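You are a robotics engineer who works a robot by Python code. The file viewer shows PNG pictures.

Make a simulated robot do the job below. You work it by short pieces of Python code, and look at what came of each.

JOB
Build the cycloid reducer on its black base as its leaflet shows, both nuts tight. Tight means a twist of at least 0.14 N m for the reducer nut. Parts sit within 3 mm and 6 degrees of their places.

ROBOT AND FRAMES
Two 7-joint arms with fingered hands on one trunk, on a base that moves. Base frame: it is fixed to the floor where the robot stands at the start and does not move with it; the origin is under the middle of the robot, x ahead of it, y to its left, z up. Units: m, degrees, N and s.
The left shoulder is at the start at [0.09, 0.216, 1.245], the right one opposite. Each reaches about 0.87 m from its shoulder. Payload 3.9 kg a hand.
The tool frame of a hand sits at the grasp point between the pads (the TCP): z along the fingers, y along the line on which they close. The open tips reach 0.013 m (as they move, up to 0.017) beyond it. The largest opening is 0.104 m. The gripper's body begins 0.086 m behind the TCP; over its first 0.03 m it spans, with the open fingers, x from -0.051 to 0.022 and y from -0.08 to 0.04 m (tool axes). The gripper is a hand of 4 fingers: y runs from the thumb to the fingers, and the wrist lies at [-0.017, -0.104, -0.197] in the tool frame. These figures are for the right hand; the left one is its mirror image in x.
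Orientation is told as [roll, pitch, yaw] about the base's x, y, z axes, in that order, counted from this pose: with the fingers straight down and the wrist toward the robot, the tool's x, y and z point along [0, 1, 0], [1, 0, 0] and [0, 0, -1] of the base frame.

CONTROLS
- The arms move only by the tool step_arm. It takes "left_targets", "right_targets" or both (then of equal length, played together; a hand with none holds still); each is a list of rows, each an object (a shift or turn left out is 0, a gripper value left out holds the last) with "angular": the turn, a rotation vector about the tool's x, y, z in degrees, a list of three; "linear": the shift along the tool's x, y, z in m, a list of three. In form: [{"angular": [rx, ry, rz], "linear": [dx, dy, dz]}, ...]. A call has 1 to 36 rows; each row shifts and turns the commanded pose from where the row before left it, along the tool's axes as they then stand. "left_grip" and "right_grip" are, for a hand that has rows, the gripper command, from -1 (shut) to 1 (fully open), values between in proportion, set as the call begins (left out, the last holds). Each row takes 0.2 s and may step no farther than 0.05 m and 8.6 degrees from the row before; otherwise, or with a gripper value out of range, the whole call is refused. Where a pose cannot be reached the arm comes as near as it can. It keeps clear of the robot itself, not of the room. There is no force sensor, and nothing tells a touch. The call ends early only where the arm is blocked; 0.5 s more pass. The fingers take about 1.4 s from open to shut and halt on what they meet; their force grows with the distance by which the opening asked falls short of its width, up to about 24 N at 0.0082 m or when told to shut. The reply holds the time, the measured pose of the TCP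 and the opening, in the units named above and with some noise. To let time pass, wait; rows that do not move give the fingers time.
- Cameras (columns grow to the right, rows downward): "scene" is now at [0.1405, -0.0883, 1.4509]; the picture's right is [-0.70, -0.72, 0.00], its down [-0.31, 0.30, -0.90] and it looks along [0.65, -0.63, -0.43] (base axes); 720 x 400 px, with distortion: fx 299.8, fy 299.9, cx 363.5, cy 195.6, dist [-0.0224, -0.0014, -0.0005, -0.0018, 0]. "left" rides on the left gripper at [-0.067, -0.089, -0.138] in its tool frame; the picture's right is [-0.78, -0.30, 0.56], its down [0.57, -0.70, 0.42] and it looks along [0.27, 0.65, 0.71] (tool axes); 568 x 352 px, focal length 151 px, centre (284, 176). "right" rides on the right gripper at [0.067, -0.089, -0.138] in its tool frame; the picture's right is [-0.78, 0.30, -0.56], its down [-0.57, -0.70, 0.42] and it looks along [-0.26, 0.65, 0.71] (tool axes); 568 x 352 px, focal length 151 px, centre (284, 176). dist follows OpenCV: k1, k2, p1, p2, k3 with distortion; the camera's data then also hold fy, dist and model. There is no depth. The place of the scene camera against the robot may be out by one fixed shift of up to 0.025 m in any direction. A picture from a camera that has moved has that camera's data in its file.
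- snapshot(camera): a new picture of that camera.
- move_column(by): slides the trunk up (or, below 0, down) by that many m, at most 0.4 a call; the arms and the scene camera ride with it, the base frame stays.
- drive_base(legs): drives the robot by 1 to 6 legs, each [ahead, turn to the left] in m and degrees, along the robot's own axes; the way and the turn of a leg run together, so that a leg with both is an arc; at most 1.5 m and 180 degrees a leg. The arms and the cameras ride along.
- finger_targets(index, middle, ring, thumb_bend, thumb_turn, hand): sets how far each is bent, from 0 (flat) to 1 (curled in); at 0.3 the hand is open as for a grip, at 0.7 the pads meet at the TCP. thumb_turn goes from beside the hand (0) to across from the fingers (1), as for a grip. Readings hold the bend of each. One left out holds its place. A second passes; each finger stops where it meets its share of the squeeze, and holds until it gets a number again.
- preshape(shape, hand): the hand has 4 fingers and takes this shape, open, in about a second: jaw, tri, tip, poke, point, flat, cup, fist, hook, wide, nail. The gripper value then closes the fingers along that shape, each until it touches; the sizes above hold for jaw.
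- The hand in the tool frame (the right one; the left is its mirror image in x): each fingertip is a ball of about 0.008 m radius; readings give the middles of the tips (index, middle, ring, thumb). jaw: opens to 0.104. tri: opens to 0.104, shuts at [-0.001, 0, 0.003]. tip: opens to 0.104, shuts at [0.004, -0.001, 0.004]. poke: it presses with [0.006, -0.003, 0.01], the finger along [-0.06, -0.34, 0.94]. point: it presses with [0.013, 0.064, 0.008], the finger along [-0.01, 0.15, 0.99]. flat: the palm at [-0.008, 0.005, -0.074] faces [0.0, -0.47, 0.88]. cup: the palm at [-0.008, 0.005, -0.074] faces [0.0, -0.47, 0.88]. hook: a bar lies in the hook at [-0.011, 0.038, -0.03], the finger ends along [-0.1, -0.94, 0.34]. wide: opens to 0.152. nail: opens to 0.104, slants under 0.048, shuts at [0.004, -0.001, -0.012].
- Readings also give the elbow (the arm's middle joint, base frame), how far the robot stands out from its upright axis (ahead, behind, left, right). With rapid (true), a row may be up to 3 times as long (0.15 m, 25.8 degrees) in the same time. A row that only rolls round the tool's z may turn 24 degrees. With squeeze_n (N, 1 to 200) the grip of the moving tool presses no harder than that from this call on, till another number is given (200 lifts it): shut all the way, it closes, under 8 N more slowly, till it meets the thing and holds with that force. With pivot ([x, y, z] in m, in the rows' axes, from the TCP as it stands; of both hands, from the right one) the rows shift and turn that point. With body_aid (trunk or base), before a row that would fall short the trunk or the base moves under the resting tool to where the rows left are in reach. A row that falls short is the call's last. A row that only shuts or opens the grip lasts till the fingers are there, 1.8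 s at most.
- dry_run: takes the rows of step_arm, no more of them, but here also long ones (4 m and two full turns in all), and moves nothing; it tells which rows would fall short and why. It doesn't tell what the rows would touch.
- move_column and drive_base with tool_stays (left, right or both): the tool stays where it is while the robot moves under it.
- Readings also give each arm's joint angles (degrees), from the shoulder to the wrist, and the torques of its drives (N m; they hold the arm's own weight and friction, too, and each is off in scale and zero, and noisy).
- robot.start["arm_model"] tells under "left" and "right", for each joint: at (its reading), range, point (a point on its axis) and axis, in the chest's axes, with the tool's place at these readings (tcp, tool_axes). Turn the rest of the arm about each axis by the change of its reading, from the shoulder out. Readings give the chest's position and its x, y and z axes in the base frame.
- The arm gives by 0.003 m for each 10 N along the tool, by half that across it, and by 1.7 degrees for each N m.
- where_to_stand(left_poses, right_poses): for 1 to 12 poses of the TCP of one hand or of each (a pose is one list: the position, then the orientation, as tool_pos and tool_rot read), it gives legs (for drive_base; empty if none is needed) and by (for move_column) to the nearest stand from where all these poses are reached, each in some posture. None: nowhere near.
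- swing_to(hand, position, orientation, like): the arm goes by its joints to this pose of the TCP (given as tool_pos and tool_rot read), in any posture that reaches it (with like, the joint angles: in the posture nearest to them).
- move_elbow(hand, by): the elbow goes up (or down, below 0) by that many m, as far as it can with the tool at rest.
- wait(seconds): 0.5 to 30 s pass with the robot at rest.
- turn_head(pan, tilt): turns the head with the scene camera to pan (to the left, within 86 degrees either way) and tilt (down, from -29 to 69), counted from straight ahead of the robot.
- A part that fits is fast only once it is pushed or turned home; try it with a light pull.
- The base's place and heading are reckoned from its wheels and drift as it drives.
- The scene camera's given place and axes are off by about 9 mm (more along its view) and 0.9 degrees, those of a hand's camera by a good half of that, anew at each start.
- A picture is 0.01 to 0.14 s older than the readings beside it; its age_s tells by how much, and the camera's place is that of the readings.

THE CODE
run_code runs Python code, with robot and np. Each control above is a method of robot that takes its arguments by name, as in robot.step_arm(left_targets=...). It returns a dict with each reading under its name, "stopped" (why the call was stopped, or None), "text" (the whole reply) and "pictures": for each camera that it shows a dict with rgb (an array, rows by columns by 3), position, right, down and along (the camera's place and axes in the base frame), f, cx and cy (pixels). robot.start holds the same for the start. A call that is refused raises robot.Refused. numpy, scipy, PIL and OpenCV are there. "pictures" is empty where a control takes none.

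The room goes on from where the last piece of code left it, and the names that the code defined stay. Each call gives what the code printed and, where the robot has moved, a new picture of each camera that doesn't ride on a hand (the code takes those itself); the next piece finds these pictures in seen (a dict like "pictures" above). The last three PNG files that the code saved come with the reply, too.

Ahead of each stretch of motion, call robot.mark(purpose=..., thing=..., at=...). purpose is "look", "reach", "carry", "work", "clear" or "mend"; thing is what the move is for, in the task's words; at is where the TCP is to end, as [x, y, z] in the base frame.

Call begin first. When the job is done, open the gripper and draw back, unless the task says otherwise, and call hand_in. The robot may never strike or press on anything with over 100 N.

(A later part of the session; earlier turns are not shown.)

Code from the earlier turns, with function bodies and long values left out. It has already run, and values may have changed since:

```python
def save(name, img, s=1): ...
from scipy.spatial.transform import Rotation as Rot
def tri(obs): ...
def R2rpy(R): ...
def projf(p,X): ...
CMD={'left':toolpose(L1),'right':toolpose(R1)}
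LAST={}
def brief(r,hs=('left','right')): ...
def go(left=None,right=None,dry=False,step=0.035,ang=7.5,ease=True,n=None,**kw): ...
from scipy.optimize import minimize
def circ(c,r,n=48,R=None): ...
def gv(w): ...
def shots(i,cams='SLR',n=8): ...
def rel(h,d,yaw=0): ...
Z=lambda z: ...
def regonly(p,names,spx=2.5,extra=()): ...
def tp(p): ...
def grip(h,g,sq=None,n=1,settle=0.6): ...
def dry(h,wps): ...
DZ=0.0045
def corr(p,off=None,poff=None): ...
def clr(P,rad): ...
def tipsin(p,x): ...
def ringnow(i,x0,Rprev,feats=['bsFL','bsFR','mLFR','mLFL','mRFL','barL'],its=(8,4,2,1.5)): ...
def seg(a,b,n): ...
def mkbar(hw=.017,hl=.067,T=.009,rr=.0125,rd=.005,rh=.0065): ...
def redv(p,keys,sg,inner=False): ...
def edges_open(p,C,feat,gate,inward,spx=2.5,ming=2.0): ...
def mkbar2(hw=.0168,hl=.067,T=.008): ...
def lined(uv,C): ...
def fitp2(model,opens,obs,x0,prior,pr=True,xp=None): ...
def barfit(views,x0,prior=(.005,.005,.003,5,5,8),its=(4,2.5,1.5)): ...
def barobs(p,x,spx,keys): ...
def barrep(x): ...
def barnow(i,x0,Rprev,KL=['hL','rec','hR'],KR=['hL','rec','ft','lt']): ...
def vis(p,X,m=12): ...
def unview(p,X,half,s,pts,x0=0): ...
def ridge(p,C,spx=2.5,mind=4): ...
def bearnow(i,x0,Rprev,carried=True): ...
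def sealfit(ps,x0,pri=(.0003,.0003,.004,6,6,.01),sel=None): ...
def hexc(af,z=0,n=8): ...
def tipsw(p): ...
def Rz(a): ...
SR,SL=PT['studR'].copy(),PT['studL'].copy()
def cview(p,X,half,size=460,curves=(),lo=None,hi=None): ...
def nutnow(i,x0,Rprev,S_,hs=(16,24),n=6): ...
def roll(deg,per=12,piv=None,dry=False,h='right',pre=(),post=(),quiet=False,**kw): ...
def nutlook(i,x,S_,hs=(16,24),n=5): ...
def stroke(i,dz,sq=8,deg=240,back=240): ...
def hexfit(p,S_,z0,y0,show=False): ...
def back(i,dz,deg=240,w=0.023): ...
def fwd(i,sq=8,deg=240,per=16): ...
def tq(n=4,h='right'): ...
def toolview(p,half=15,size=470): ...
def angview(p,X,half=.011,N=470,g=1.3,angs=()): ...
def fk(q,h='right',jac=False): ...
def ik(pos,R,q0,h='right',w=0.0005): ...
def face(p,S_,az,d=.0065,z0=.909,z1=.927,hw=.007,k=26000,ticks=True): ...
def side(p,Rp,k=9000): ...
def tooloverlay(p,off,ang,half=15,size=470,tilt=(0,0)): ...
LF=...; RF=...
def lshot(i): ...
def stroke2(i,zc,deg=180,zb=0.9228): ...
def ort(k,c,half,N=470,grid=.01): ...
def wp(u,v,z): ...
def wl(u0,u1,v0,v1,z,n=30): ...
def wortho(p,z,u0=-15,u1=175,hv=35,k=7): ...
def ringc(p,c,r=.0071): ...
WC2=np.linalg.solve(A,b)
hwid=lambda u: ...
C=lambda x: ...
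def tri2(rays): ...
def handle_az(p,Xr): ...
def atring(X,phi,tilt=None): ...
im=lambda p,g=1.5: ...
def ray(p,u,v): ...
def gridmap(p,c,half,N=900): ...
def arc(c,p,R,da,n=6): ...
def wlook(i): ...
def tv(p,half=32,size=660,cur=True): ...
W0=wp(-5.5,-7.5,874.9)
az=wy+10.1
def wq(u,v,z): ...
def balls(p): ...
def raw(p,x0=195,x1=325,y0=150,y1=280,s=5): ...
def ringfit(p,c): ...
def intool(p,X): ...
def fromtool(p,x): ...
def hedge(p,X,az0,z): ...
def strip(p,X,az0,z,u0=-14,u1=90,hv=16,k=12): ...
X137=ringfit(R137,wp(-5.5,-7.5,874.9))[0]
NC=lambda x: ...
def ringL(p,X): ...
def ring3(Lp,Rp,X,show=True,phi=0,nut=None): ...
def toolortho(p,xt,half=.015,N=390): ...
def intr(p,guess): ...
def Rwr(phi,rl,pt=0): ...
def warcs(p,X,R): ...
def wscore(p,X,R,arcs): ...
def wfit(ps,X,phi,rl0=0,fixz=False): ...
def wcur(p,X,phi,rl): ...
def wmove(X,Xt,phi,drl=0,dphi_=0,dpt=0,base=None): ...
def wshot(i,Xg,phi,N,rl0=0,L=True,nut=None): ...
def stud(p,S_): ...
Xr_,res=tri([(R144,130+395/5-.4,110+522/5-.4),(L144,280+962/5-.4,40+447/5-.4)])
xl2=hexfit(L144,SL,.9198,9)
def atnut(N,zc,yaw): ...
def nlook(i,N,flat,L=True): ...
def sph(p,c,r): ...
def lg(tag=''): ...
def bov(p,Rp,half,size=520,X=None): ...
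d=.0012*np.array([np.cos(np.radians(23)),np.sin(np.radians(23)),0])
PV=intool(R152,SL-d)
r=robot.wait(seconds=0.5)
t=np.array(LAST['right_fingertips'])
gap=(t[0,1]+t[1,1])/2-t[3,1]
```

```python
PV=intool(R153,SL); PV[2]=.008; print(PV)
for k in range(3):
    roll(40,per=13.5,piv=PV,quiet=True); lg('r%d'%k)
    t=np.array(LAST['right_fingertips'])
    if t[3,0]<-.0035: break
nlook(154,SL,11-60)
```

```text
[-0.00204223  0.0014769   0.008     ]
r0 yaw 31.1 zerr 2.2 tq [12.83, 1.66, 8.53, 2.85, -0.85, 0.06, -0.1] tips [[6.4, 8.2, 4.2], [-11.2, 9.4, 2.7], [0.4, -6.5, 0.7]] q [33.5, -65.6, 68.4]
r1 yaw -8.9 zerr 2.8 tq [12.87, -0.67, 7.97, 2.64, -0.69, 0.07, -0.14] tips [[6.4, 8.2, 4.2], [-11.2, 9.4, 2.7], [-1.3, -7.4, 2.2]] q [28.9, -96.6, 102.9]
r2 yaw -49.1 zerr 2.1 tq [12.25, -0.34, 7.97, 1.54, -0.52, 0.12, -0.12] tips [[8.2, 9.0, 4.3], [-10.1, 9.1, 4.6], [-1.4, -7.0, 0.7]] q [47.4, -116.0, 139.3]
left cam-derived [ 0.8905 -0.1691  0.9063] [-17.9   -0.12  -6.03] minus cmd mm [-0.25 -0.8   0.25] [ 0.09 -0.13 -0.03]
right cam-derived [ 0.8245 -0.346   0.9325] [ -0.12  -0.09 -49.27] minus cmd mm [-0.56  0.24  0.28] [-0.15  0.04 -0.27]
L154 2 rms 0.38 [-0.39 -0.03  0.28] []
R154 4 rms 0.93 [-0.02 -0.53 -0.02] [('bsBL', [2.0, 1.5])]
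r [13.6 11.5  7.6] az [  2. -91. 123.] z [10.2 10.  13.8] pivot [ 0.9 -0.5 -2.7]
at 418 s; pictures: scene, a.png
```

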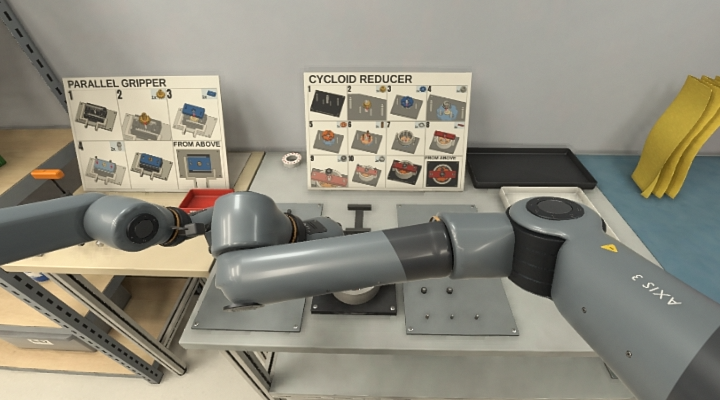

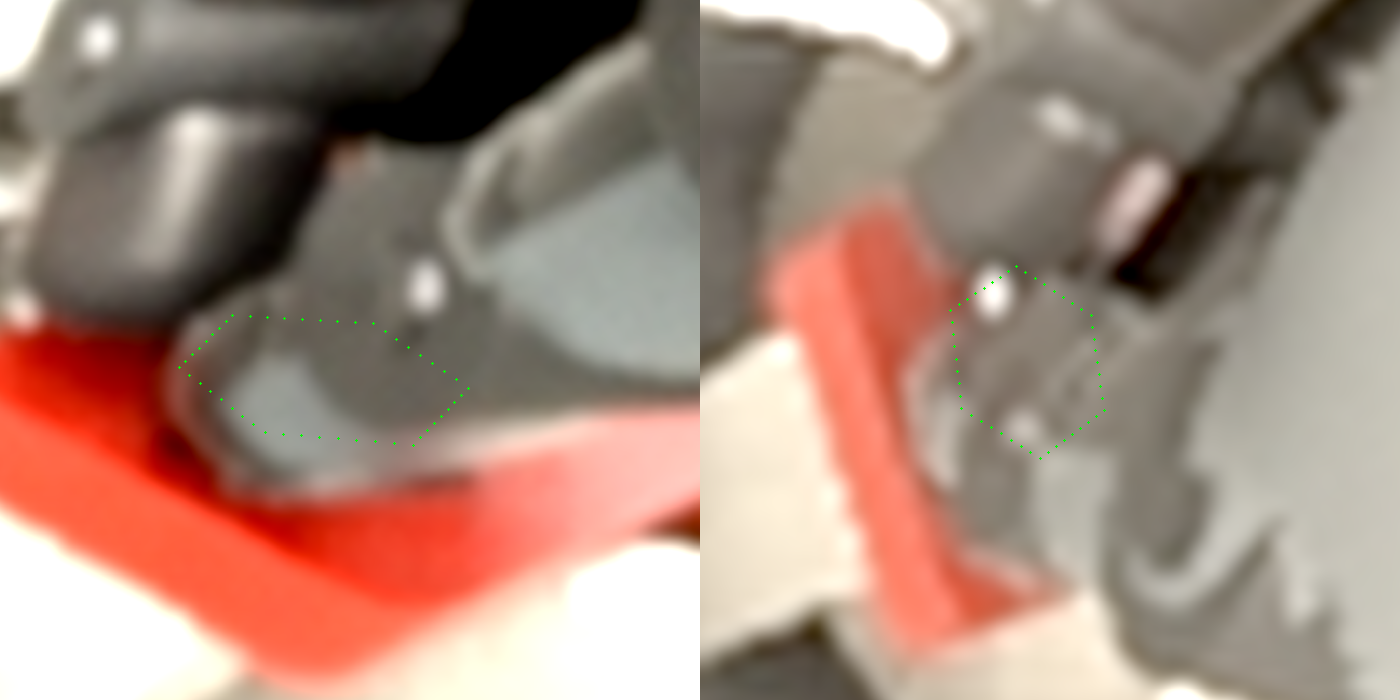

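```python
robot.mark(purpose='clear',thing='left nut',at=list(map(float,atnut(SL,.95,10)[0])))
grip('right',gv(0.024),settle=0)
go(right=[rel('right',[0,0,.012],4),atnut(SL,.948,5)],step=0.012,ang=8); lg('up')
nlook(155,SL,11)
xa=hexfit(L155,SL,.9195,0); xb=hexfit(R155,SL,.9195,0)
save('b.png',np.vstack([np.hstack([angview(L155,xa[:3],angs=[xa[5]]),angview(R155,xb[:3],angs=[xb[5]]),angview(L144,xa[:3],angs=[xl2[5]])]),np.hstack([cview(L155,SL-Z(.003),14,470),cview(L144,SL-Z(.003),14,470),cview(R155,SL-Z(.003),14,470)])]))
```

```text
t 419.3 stopped: None
right pos [0.825, -0.347, 0.9317] rot [-0.3, -0.1, -49.1] err mm [-0.  -0.7 -0.5] w 0.0254 q [71.1, 14.6, -79.6, 98.0, 47.4, -115.8, 139.4]
tips [[0.0093, 0.02, 0.0039], [-0.0111, 0.0191, 0.0024], [-0.0298, -0.0076, -0.0541], [0.001, -0.0212, 0.003]] bend [0.61, 0.62, 0.95, 0.6, 1.0] tq [14.98, -0.13, 9.7, 2.21, -1.28, -0.39, -0.11]
t 421.6 stopped: None
right pos [0.8211, -0.3471, 0.949] rot [-0.2, 0.2, 5.0] err mm [-0.1 -0.4  1. ] w 0.0254 q [79.0, 35.8, -90.7, 118.5, 38.5, -79.7, 102.0]
up yaw 5.0 zerr 1.0 tq [14.52, 1.65, 10.19, 1.16, -1.53, -0.06, -0.14] tips [[9.3, 20.0, 3.9], [-11.4, 20.0, 3.2], [1.0, -21.2, 3.0]] q [38.5, -79.7, 102.0]
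left cam-derived [ 0.8898 -0.1691  0.9066] [-17.89   0.07  -6.07] minus cmd mm [-0.95 -0.79  0.55] [ 0.11  0.06 -0.07]
right cam-derived [ 0.8211 -0.3471  0.9472] [-0.38  0.16  5.03] minus cmd mm [-0.1  -0.45 -0.8 ] [-0.39  0.12  0.03]
L155 2 rms 0.28 [ 0.71  0.26 -0.15] []
R155 5 rms 0.28 [-0.13  0.6  -0.02] []
r [21.6 20.4 23.1] az [ 37. -22. 177.] z [25.1 26.  26.2] pivot [-0.3  0.1 11.9]
L155 top 920.12 flats -21.1 dx 0.02 score 93
R155 top 920.03 flats -23.0 dx -0.22 score 43
at 422 s; pictures: scene, a.png, b.png
```

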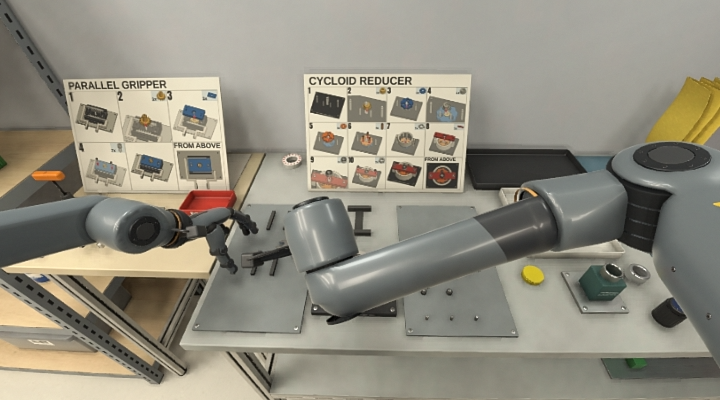

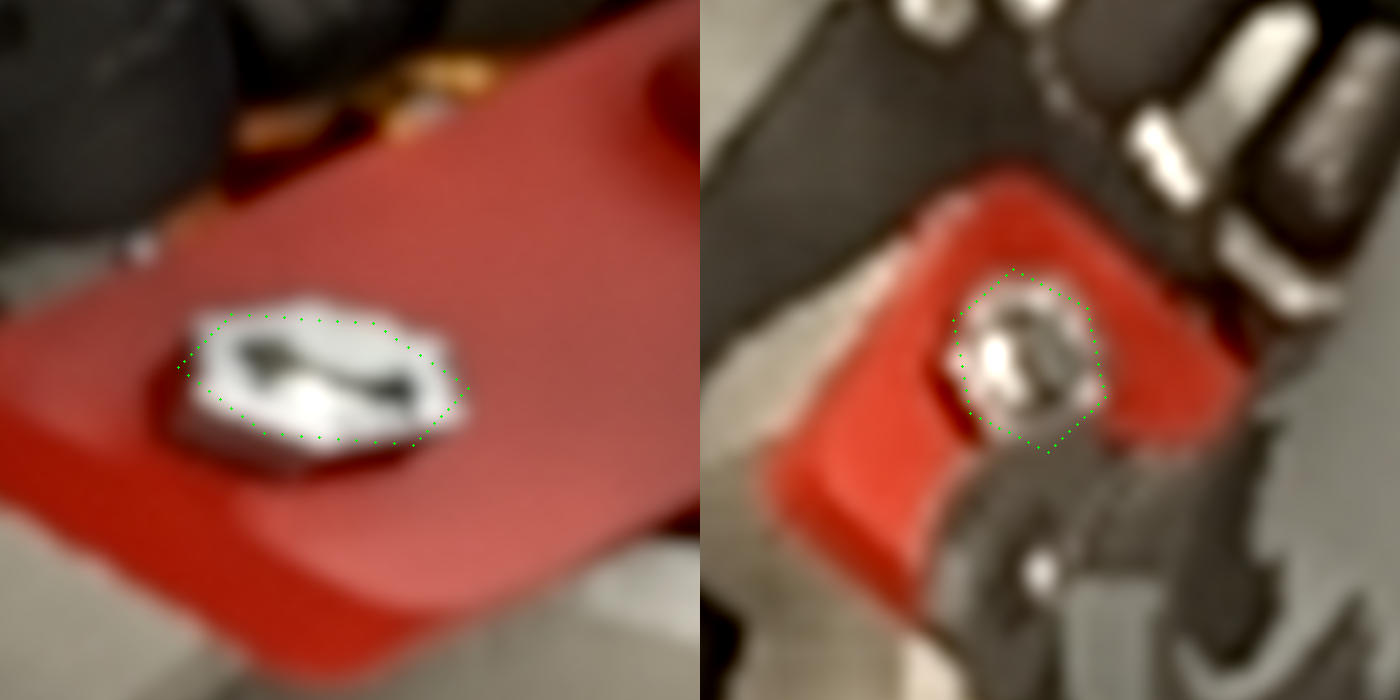

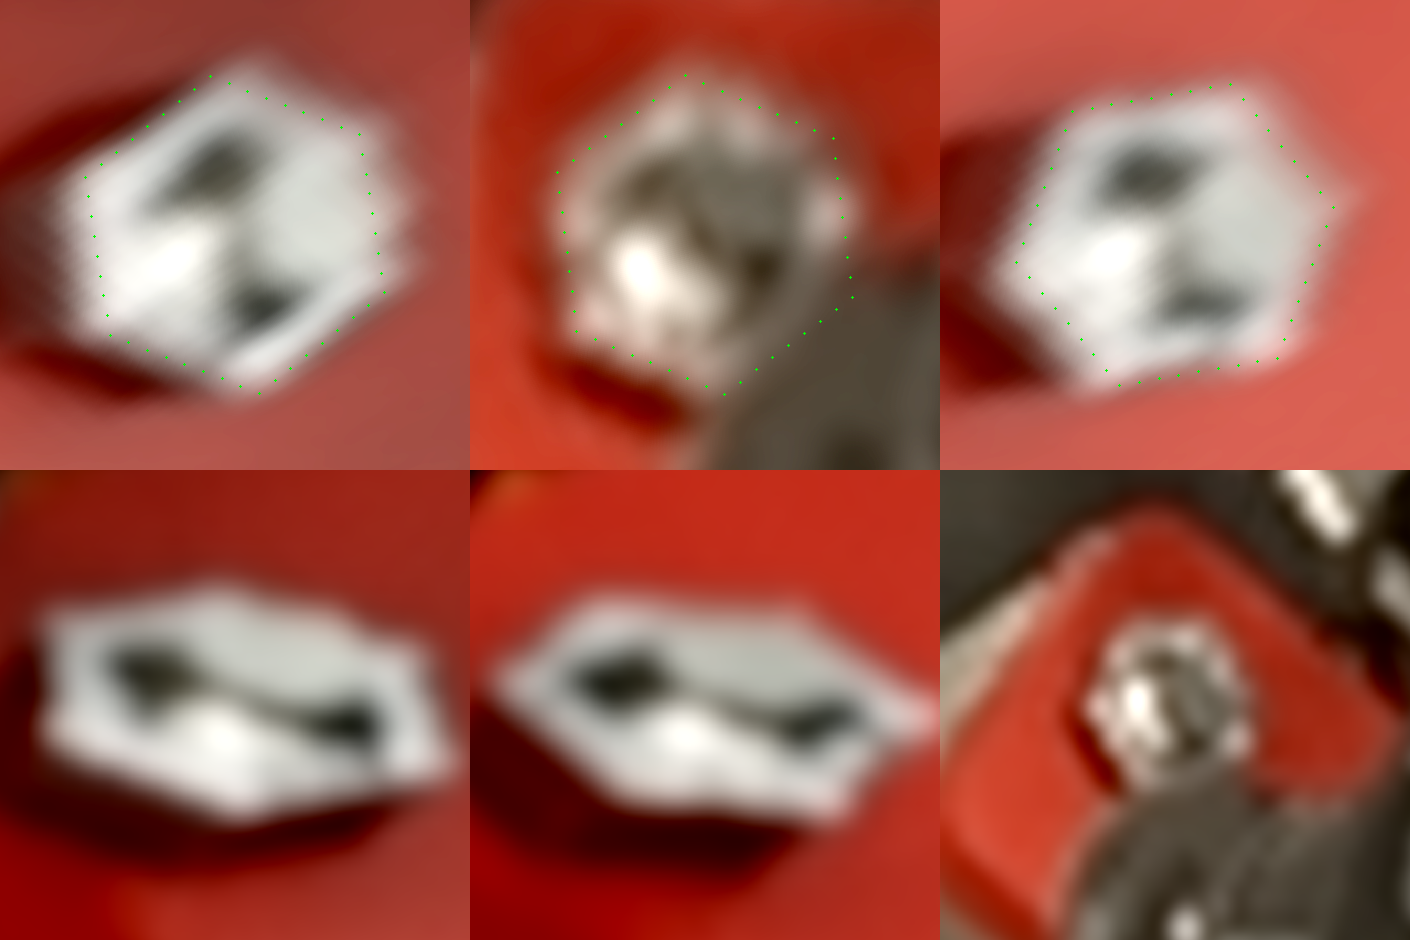

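```python
shots(156,'S'); 
save('a.png',np.vstack([im(L155,1.4),im(R155,1.4)]),2)
save('b.png',np.vstack([strip(R135,W0,az,.8725,u0=60,u1=175,hv=22,k=10),strip(R137,X137,az,.8725,u0=60,u1=175,hv=22,k=10),strip(R134,W0,az,.8725,u0=60,u1=175,hv=22,k=10)]))
```

```text
at 422 s; pictures: a.png, b.png
```

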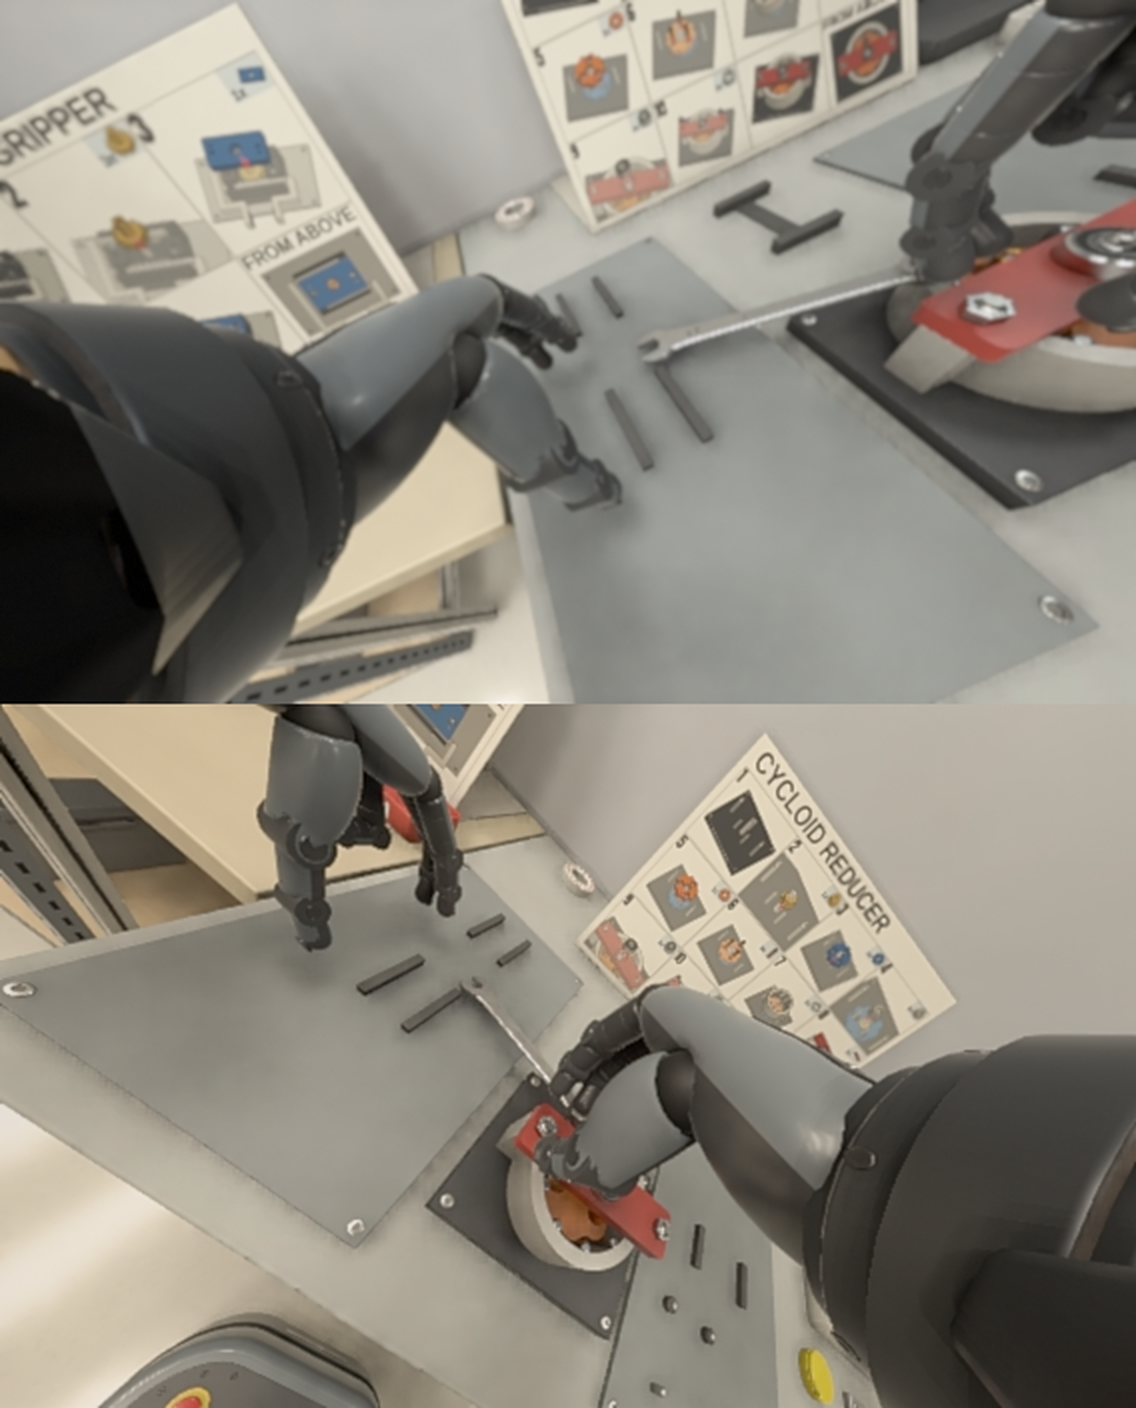

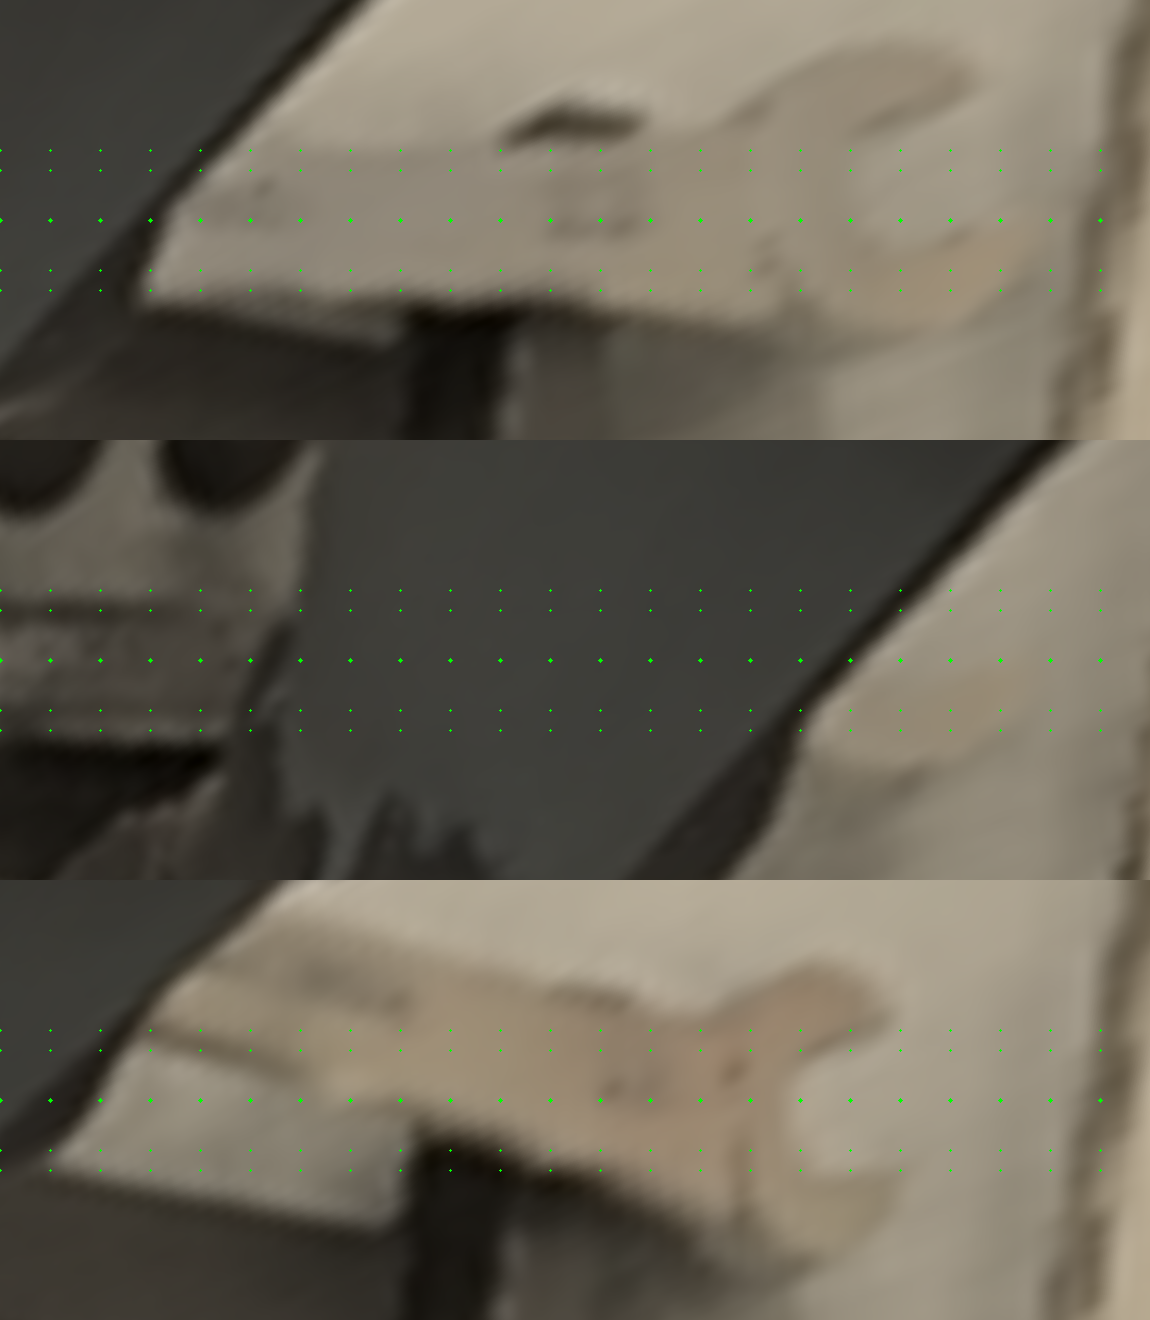

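```python
def poly(P,z,d=1.5):
    P=np.array(P,float); o=[]
    for a,b in zip(P[:-1],P[1:]): o.append(np.linspace(a,b,max(2,int(np.linalg.norm(b-a)/d)),endpoint=False))
    o=np.vstack(o); return np.c_[o,np.full(len(o),z)]/1000
WOUT=[poly([(10,5.6),(30,5.2),(60,5.8),(110,6.8),(130,9),(136,12),(144,16.5),(152,17.8),(157,14.5),(155,11.5),(146,8.5),(144.5,3),(148,-3),(157,-1.5),(164,-1),(160,-7),(153,-10.5),(143,-11),(135,-10),(125,-8.5),(110,-7),(60,-5.8),(30,-5.2),(10,-5.6)],-2.3,2.5), circ([0,0,0],.0104,30),circ([0,0,0],.0071,24)]
def WP(x,P): return x[:3]+np.array(P)@Rwr(x[5],x[3],x[4]).T
def wover(p,x,u,half,size=500): return cview(p,WP(x,[[u/1000,0,-.003]])[0],half,size,[WP(x,c) for c in WOUT])
xw=np.r_[Xr_,0,16,61.0]
def wsheet(x):
    save('a.png',np.vstack([np.hstack([wover(L144,x,5,22),wover(R144,x,15,26),wover(S144,x,15,18)]),np.hstack([wover(L155,x,135,22),wover(R155,x,125,22),wover(S145,x,145,14)])]))
wsheet(xw)
```

```text
at 422 s; pictures: a.png
```

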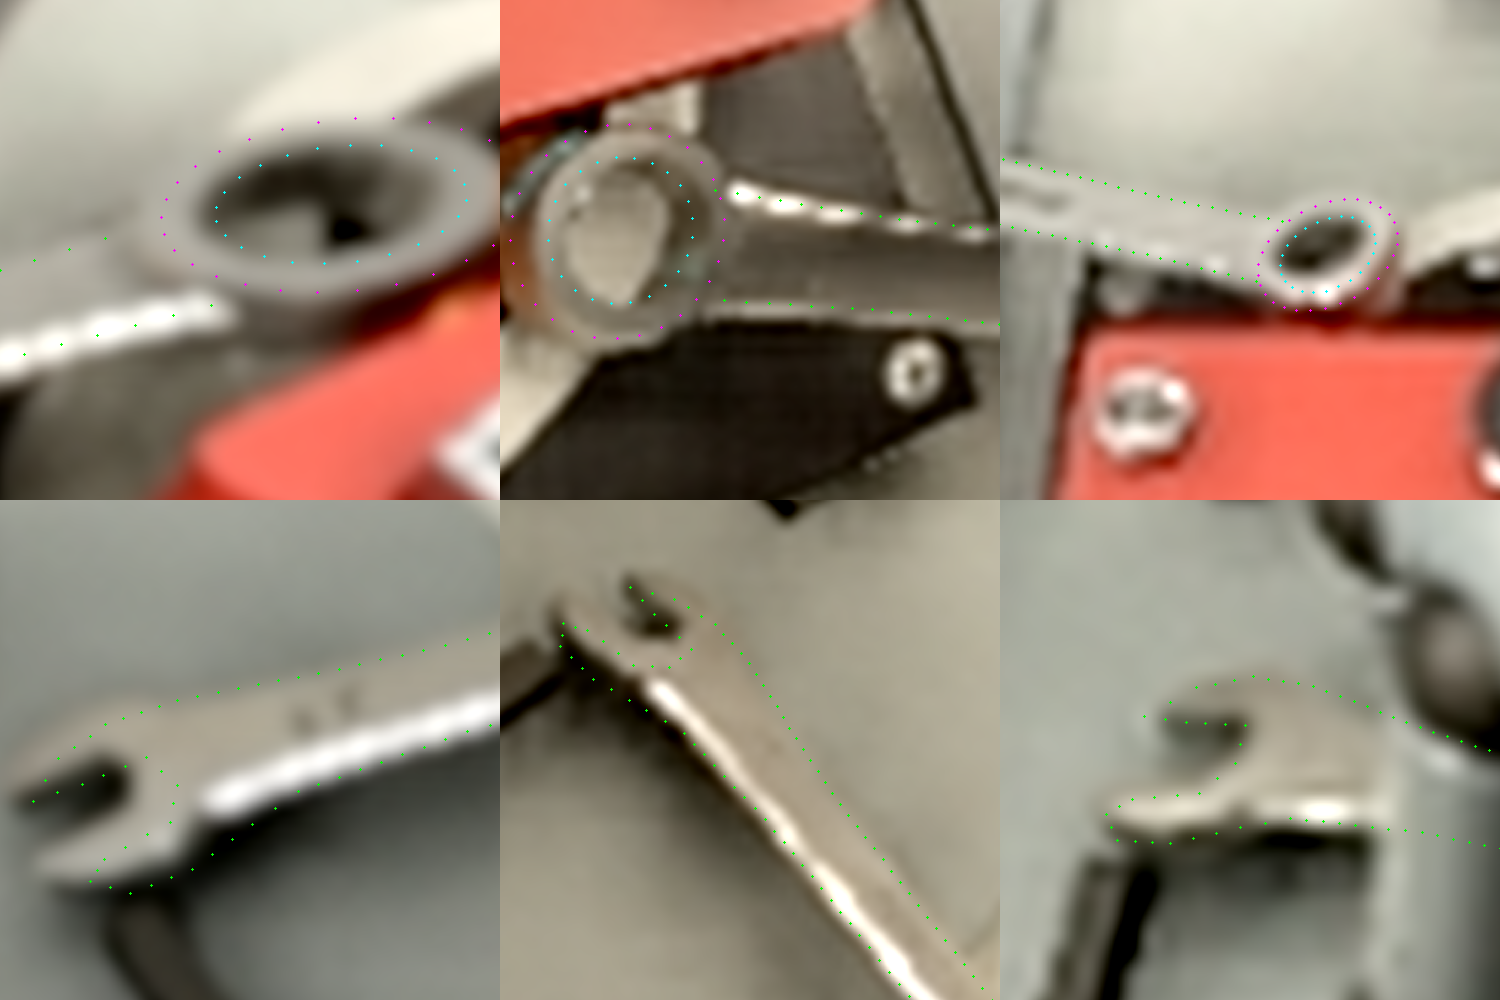

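```python
def px(p,X,half,size,a,b):
    u,v=projf(corr(p),np.array(X,float))[0]; s=size/2/half; return (p,u-half+(a+.5)/s,v-half+(b+.5)/s)
cL,cR,cS=[WP(xw,[[u/1000,0,-.003]])[0] for u in (135,125,145)]
F={}
for n,l,r_,s in (('tip-',(14,294),(127,78),(160,216)),('tip+',(37,356),(55,103),(110,310)),('throat',(132,283),(176,140),(250,230))):
    X,res=tri([px(L155,cL,22,500,*l),px(R155,cR,22,500,*r_),px(S145,cS,14,500,*s)]); F[n]=X
    print(n,X.round(4),res,((X-xw[:3])@Rwr(xw[5],xw[3],xw[4])*1000).round(1))
# ring fit with slope
def wfit2(ps,x):
    arcs=[warcs(p,x[:3],Rwr(x[5],x[3],x[4])) for p in ps]
    f=lambda v:-sum(wscore(p,x[:3]+v[:3]/1000,Rwr(x[5],x[3]+v[3],x[4]+v[4]),a[:2]) for p,a in zip(ps,arcs))
    s=minimize(f,np.zeros(5),method='Nelder-Mead',options={'initial_simplex':np.r_[[np.zeros(5)],np.diag([.5,.5,.5,3,3])],'xatol':.01,'fatol':.005,'maxiter':2000})
    return x+np.r_[s.x[:3]/1000,s.x[3:],0]
print(wfit2([L144,R144],xw),wfit2([L144,R144,S144],xw))
```

```text
tip- [ 0.9333 -0.2355  0.8624] [0.0008, 0.0015, 0.0015] [167.7  -4.5  -5.3]
tip+ [ 0.92   -0.2316  0.8625] [0.0029, 0.0018, 0.0024] [164.8   9.1  -6.1]
throat [ 0.9253 -0.2487  0.8664] [0.0014, 0.0016, 0.0015] [151.7  -3.8  -5.7]
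[ 0.85313001 -0.37185129  0.91407143  6.75662843 18.332854   61.        ] [ 0.85310358 -0.37184156  0.91408392  9.89931923 20.36070267 61.        ]
at 422 s; pictures: none, as the robot has not moved
```

```python
xw=np.r_[0.8525,-0.3725,0.9138,5,16.7,61.0]
def gpose(x,u,h=0,tilt=4,v=0):
    Rw_=Rwr(x[5],x[3],x[4]); Rt=Rw_@Rot.from_euler('x',tilt,degrees=True).as_matrix()@np.diag([-1,1,-1.])
    c=x[:3]+Rw_@np.array([u/1000,v/1000,-.0045])         # handle mid-plane
    return (c+Z(DZ)-Rt@np.array([-.0008,-.0003,.0038+h/1000]),Rt)
GH=gpose(xw,80,25); GG=gpose(xw,80,0); print(GH[0],R2rpy(GH[1]),GG[0])
W=[((0.835,-0.338,0.957),55),((0.865,-0.315,0.95),110),(GH[0]+[-.004,0,.012],GH[1]),GH]
if dry('right',W+[GG]):
    robot.mark(purpose='mend',thing='wrench',at=list(map(float,GG[0])))
    go(right=W,step=0.02,ang=8,right_grip=gv(0.032)); lg('hover')
    shots(157,'SLR',8); regonly(L157,LF); regonly(R157,RF)
    save('a.png',np.vstack([np.hstack([wover(L157,xw,30,40,750),wover(R157,xw,35,45,750)]),np.hstack([wover(L157,xw,120,35,750),wover(S157,xw,80,42,750)])]))
```

```text
[ 0.89596057 -0.30196784  0.91853787] [ 16.89637352  -8.6174487  148.39407063] [ 0.88910006 -0.30627774  0.89488711]
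right hand would fall short: row 3, 4, 5 (row 3: the arm is stretched; short by 0.017 m and 21.0 degrees; no clear posture reaches the last pose from here; it does with the base 0.2 m ahead and 0.0 to the left; with body_aid the robot looks for a place from which the rows are in reach)
at 422 s; pictures: scene
```

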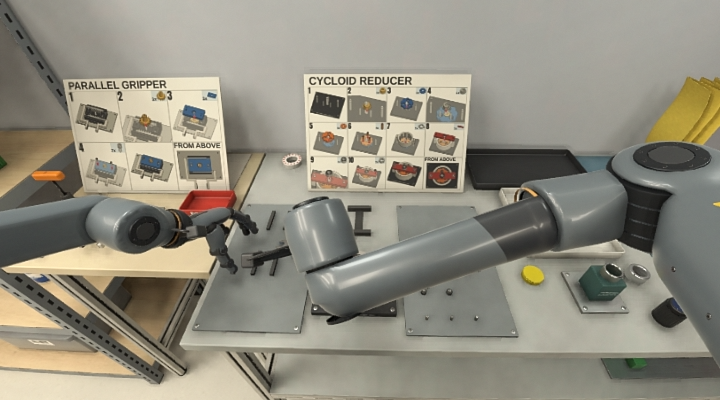

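```python
def gposeL(x,u,h=0,tilt=4,v=0):
    # left hand: tool x along +u, thumb on the +v side; tilt>0 lowers the thumb
    Rw_=Rwr(x[5],x[3],x[4]); Rt=Rw_@Rot.from_euler('x',-tilt,degrees=True).as_matrix()@np.diag([1,-1,-1.])
    c=x[:3]+Rw_@np.array([u/1000,v/1000,-.0045])
    return (c+Z(DZ)-Rt@np.array([.0008,-.0003,.0038+h/1000]),Rt)
GH=gposeL(xw,80,25); GG=gposeL(xw,80,0); print(GH[0],R2rpy(GH[1]),GG[0])
lv=lambda N,phi,z=.9225: gposeL(np.r_[N[:2],z,0,0,phi],80)
seq=[('hover',GH),('grip',GG)]+[('L%d'%f,lv(SL,f)) for f in (69,99,39,9,-21)]+[('R%d'%f,lv(SR,f)) for f in (20,-10,-40,-70)]+[('rack',lv(WC2,-4,.875))]
rg=np.array(robot.start['arm_model']['left']['range']); print(rg.tolist())
for q0 in (LAST['left_joint angles'],[70,40,-80,100,60,-60,30],[70,40,-80,100,-60,60,-100]):
    q=np.array(q0,float); print('from',q0)
    for n,(p,R) in seq:
        q,e=ik(p,R,q,'left'); print(' ',n,q.round(0).tolist(),round(e,3))
Lp=L155; a_,A_=tp(Lp); BL=(a_-Z(DZ)+np.array(Lp['tips'])@A_.T)[[0,1,3]]
save('a.png',np.vstack([np.hstack([cview(p,BL[2],16,500,[sph(p,b,.0068) for b in BL]) for p in (L155,R155,S156)]),np.hstack([cview(p,BL[0],16,500,[sph(p,b,.0068) for b in BL]) for p in (L155,R155,S156)])]))
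```

```text
[ 0.89302277 -0.30024147  0.91882332] [-16.7024022    0.95781848 -29.28738729] [ 0.88915881 -0.30631227  0.8948814 ]
[[-66.0, 170.0], [-23.0, 147.0], [-147.0, 147.0], [2.0, 144.0], [-164.0, 164.0], [-115.0, 115.0], [-172.0, 172.0]]
from [55.5, 88.1, -80.9, 100.0, -84.2, 20.5, -157.9]
  hover [48.0, 68.0, -60.0, 95.0, -90.0, 40.0, -172.0] 0.182
  grip [49.0, 67.0, -65.0, 94.0, -90.0, 36.0, -172.0] 0.11
  L69 [46.0, 76.0, -56.0, 118.0, -128.0, 49.0, -136.0] 0.0
  L99 [44.0, 70.0, -53.0, 129.0, -146.0, 80.0, -99.0] 0.0
  L39 [97.0, 70.0, -118.0, 104.0, -90.0, 12.0, -172.0] 2.213
  L9 [118.0, 36.0, -147.0, 84.0, -145.0, -37.0, -107.0] 0.0
  L-21 [112.0, 26.0, -142.0, 68.0, -157.0, -58.0, -114.0] 0.0
  R20 [122.0, 26.0, -142.0, 87.0, -134.0, -21.0, -99.0] 0.0
  R-10 [116.0, 16.0, -141.0, 67.0, -149.0, -47.0, -103.0] 0.0
  R-40 [108.0, 5.0, -137.0, 45.0, -161.0, -71.0, -111.0] 0.0
  R-70 [102.0, -11.0, -142.0, 21.0, -164.0, -95.0, -125.0] 0.0
  rack [92.0, 9.0, -146.0, 24.0, -153.0, -64.0, -96.0] 0.0
from [70, 40, -80, 100, 60, -60, 30]
  hover [53.0, 72.0, -70.0, 116.0, 67.0, -36.0, 40.0] 0.0
  grip [51.0, 69.0, -71.0, 115.0, 62.0, -34.0, 42.0] 0.0
  L69 [41.0, 76.0, -67.0, 132.0, 27.0, -51.0, 66.0] 0.0
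  L99 [37.0, 68.0, -67.0, 138.0, 15.0, -83.0, 94.0] 0.0
  L39 [46.0, 71.0, -62.0, 120.0, 63.0, -39.0, 15.0] 0.0
  L9 [50.0, 57.0, -53.0, 103.0, 95.0, -55.0, -35.0] 0.0
  L-21 [57.0, 42.0, -52.0, 84.0, 106.0, -76.0, -65.0] 0.0
  R20 [43.0, 39.0, -48.0, 106.0, 64.0, -60.0, -8.0] 0.0
  R-10 [52.0, 26.0, -45.0, 85.0, 85.0, -73.0, -46.0] 0.0
  R-40 [63.0, 13.0, -46.0, 63.0, 94.0, -89.0, -75.0] 0.0
  R-70 [73.0, -0.0, -49.0, 44.0, 96.0, -104.0, -101.0] 0.0
  rack [61.0, 17.0, -40.0, 47.0, 87.0, -73.0, -67.0] 0.0
from [70, 40, -80, 100, -60, 60, -100]
  hover [48.0, 68.0, -60.0, 95.0, -90.0, 40.0, -172.0] 0.182
  grip [49.0, 67.0, -65.0, 94.0, -90.0, 36.0, -172.0] 0.11
  L69 [46.0, 76.0, -56.0, 118.0, -128.0, 49.0, -136.0] 0.0
  L99 [44.0, 70.0, -53.0, 129.0, -146.0, 80.0, -99.0] 0.0
  L39 [97.0, 70.0, -118.0, 104.0, -90.0, 12.0, -172.0] 2.213
  L9 [118.0, 36.0, -147.0, 84.0, -145.0, -37.0, -107.0] 0.0
  L-21 [112.0, 26.0, -142.0, 68.0, -157.0, -58.0, -114.0] 0.0
  R20 [122.0, 26.0, -142.0, 87.0, -134.0, -21.0, -99.0] 0.0
  R-10 [116.0, 16.0, -141.0, 67.0, -149.0, -47.0, -103.0] 0.0
  R-40 [108.0, 5.0, -137.0, 45.0, -161.0, -71.0, -111.0] 0.0
  R-70 [102.0, -11.0, -142.0, 21.0, -164.0, -95.0, -125.0] 0.0
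  rack [92.0, 9.0, -146.0, 24.0, -153.0, -64.0, -96.0] 0.0
at 422 s; pictures: a.png
```

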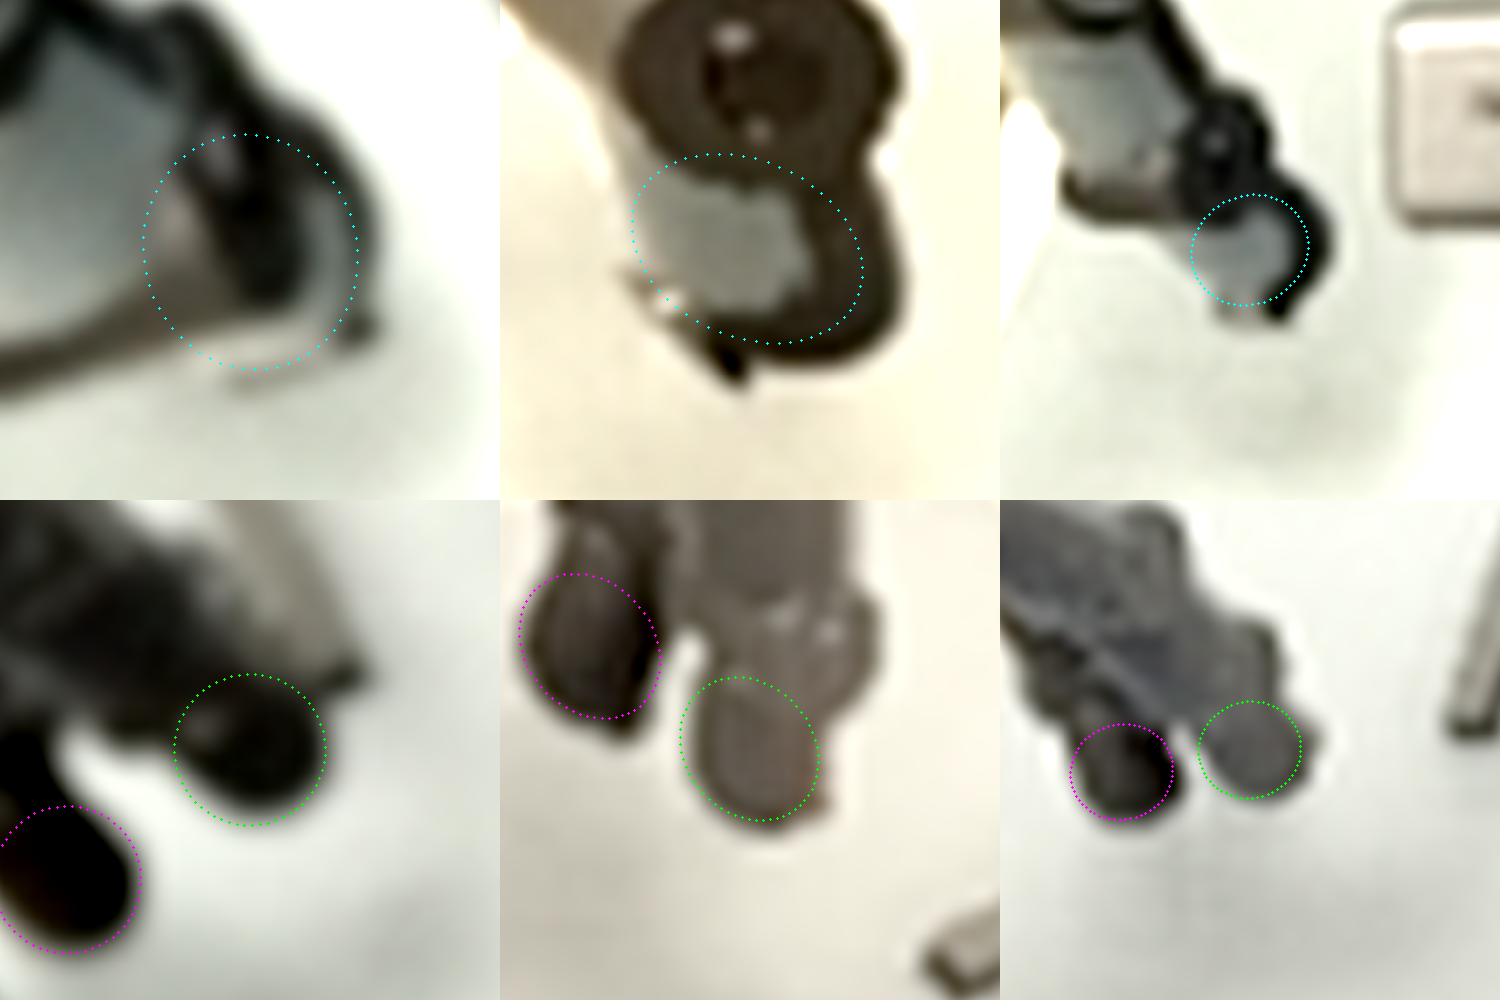

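```python
WR=[((0.828,-0.375,0.962),5),((0.85,-0.47,0.965),5),((0.868,-0.56,0.94),5)]
WL=[((0.885,-0.165,0.96),None),((0.87,-0.17,1.02),None)]
okr=dry('right',WR); okl=dry('left',WL)
tgt=np.array([0.885,-0.245,1.005]); qn,e=ik(tgt,GH[1],np.array([53,72,-70,116,67,-36,40.]),'left'); print(qn.round(0),e)
if okr and okl:
    robot.mark(purpose='mend',thing='wrench',at=list(map(float,GG[0])))
    go(left=WL,right=WR,left_grip=gv(0.032))
    r=robot.swing_to(hand='left',position=list(map(float,tgt)),orientation=list(map(float,R2rpy(GH[1]))),like=list(map(float,qn))); LAST.update(r); CMD['left']=(tgt,GH[1]); brief(r,['left','right'])
    shots(157,'SLR',6)
    save('a.png',np.vstack([im(L157,1.4),im(R157,1.4)]),2)
```

```text
every row is in reach
every row is in reach
[ 56.  86. -62. 122.  88. -40.  28.] 5.566092863521698e-05
t 424.3 stopped: None
left pos [0.8707, -0.1711, 1.0203] rot [-18.0, 0.0, -6.0] err mm [ 0.7 -1.1  0.3] w 0.0329 q [60.8, 100.7, -73.7, 110.7, -77.7, 31.4, -157.3]
right pos [0.8683, -0.5615, 0.941] rot [-0.1, 0.2, 4.9] err mm [ 0.3 -1.5  1. ] w 0.0254 q [69.9, 72.7, -91.3, 127.3, 34.6, -56.6, 85.2]
t 428.7 stopped: None
left pos [0.8859, -0.2456, 1.0062] rot [-16.9, 1.0, -29.5] err mm [ 0.9 -0.6  1.2] w 0.0332 q [56.0, 85.7, -62.0, 121.7, 88.9, -40.3, 27.4]
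right pos [0.8676, -0.562, 0.9415] rot [-0.1, 0.2, 4.9] err mm [-0.4 -2.   1.5] w 0.0254 q [70.3, 72.9, -91.1, 127.6, 35.2, -56.8, 84.9]
left cam-derived [ 0.8848 -0.2462  1.0049] [-16.85   0.77 -29.53] minus cmd mm [-0.17 -1.17 -0.06] [-0.22 -0.09 -0.25]
right cam-derived [ 0.8675 -0.5617  0.9395] [-0.15  0.14  4.83] minus cmd mm [-0.49 -1.68 -0.55] [-0.16  0.13 -0.17]
at 429 s; pictures: scene, a.png
```

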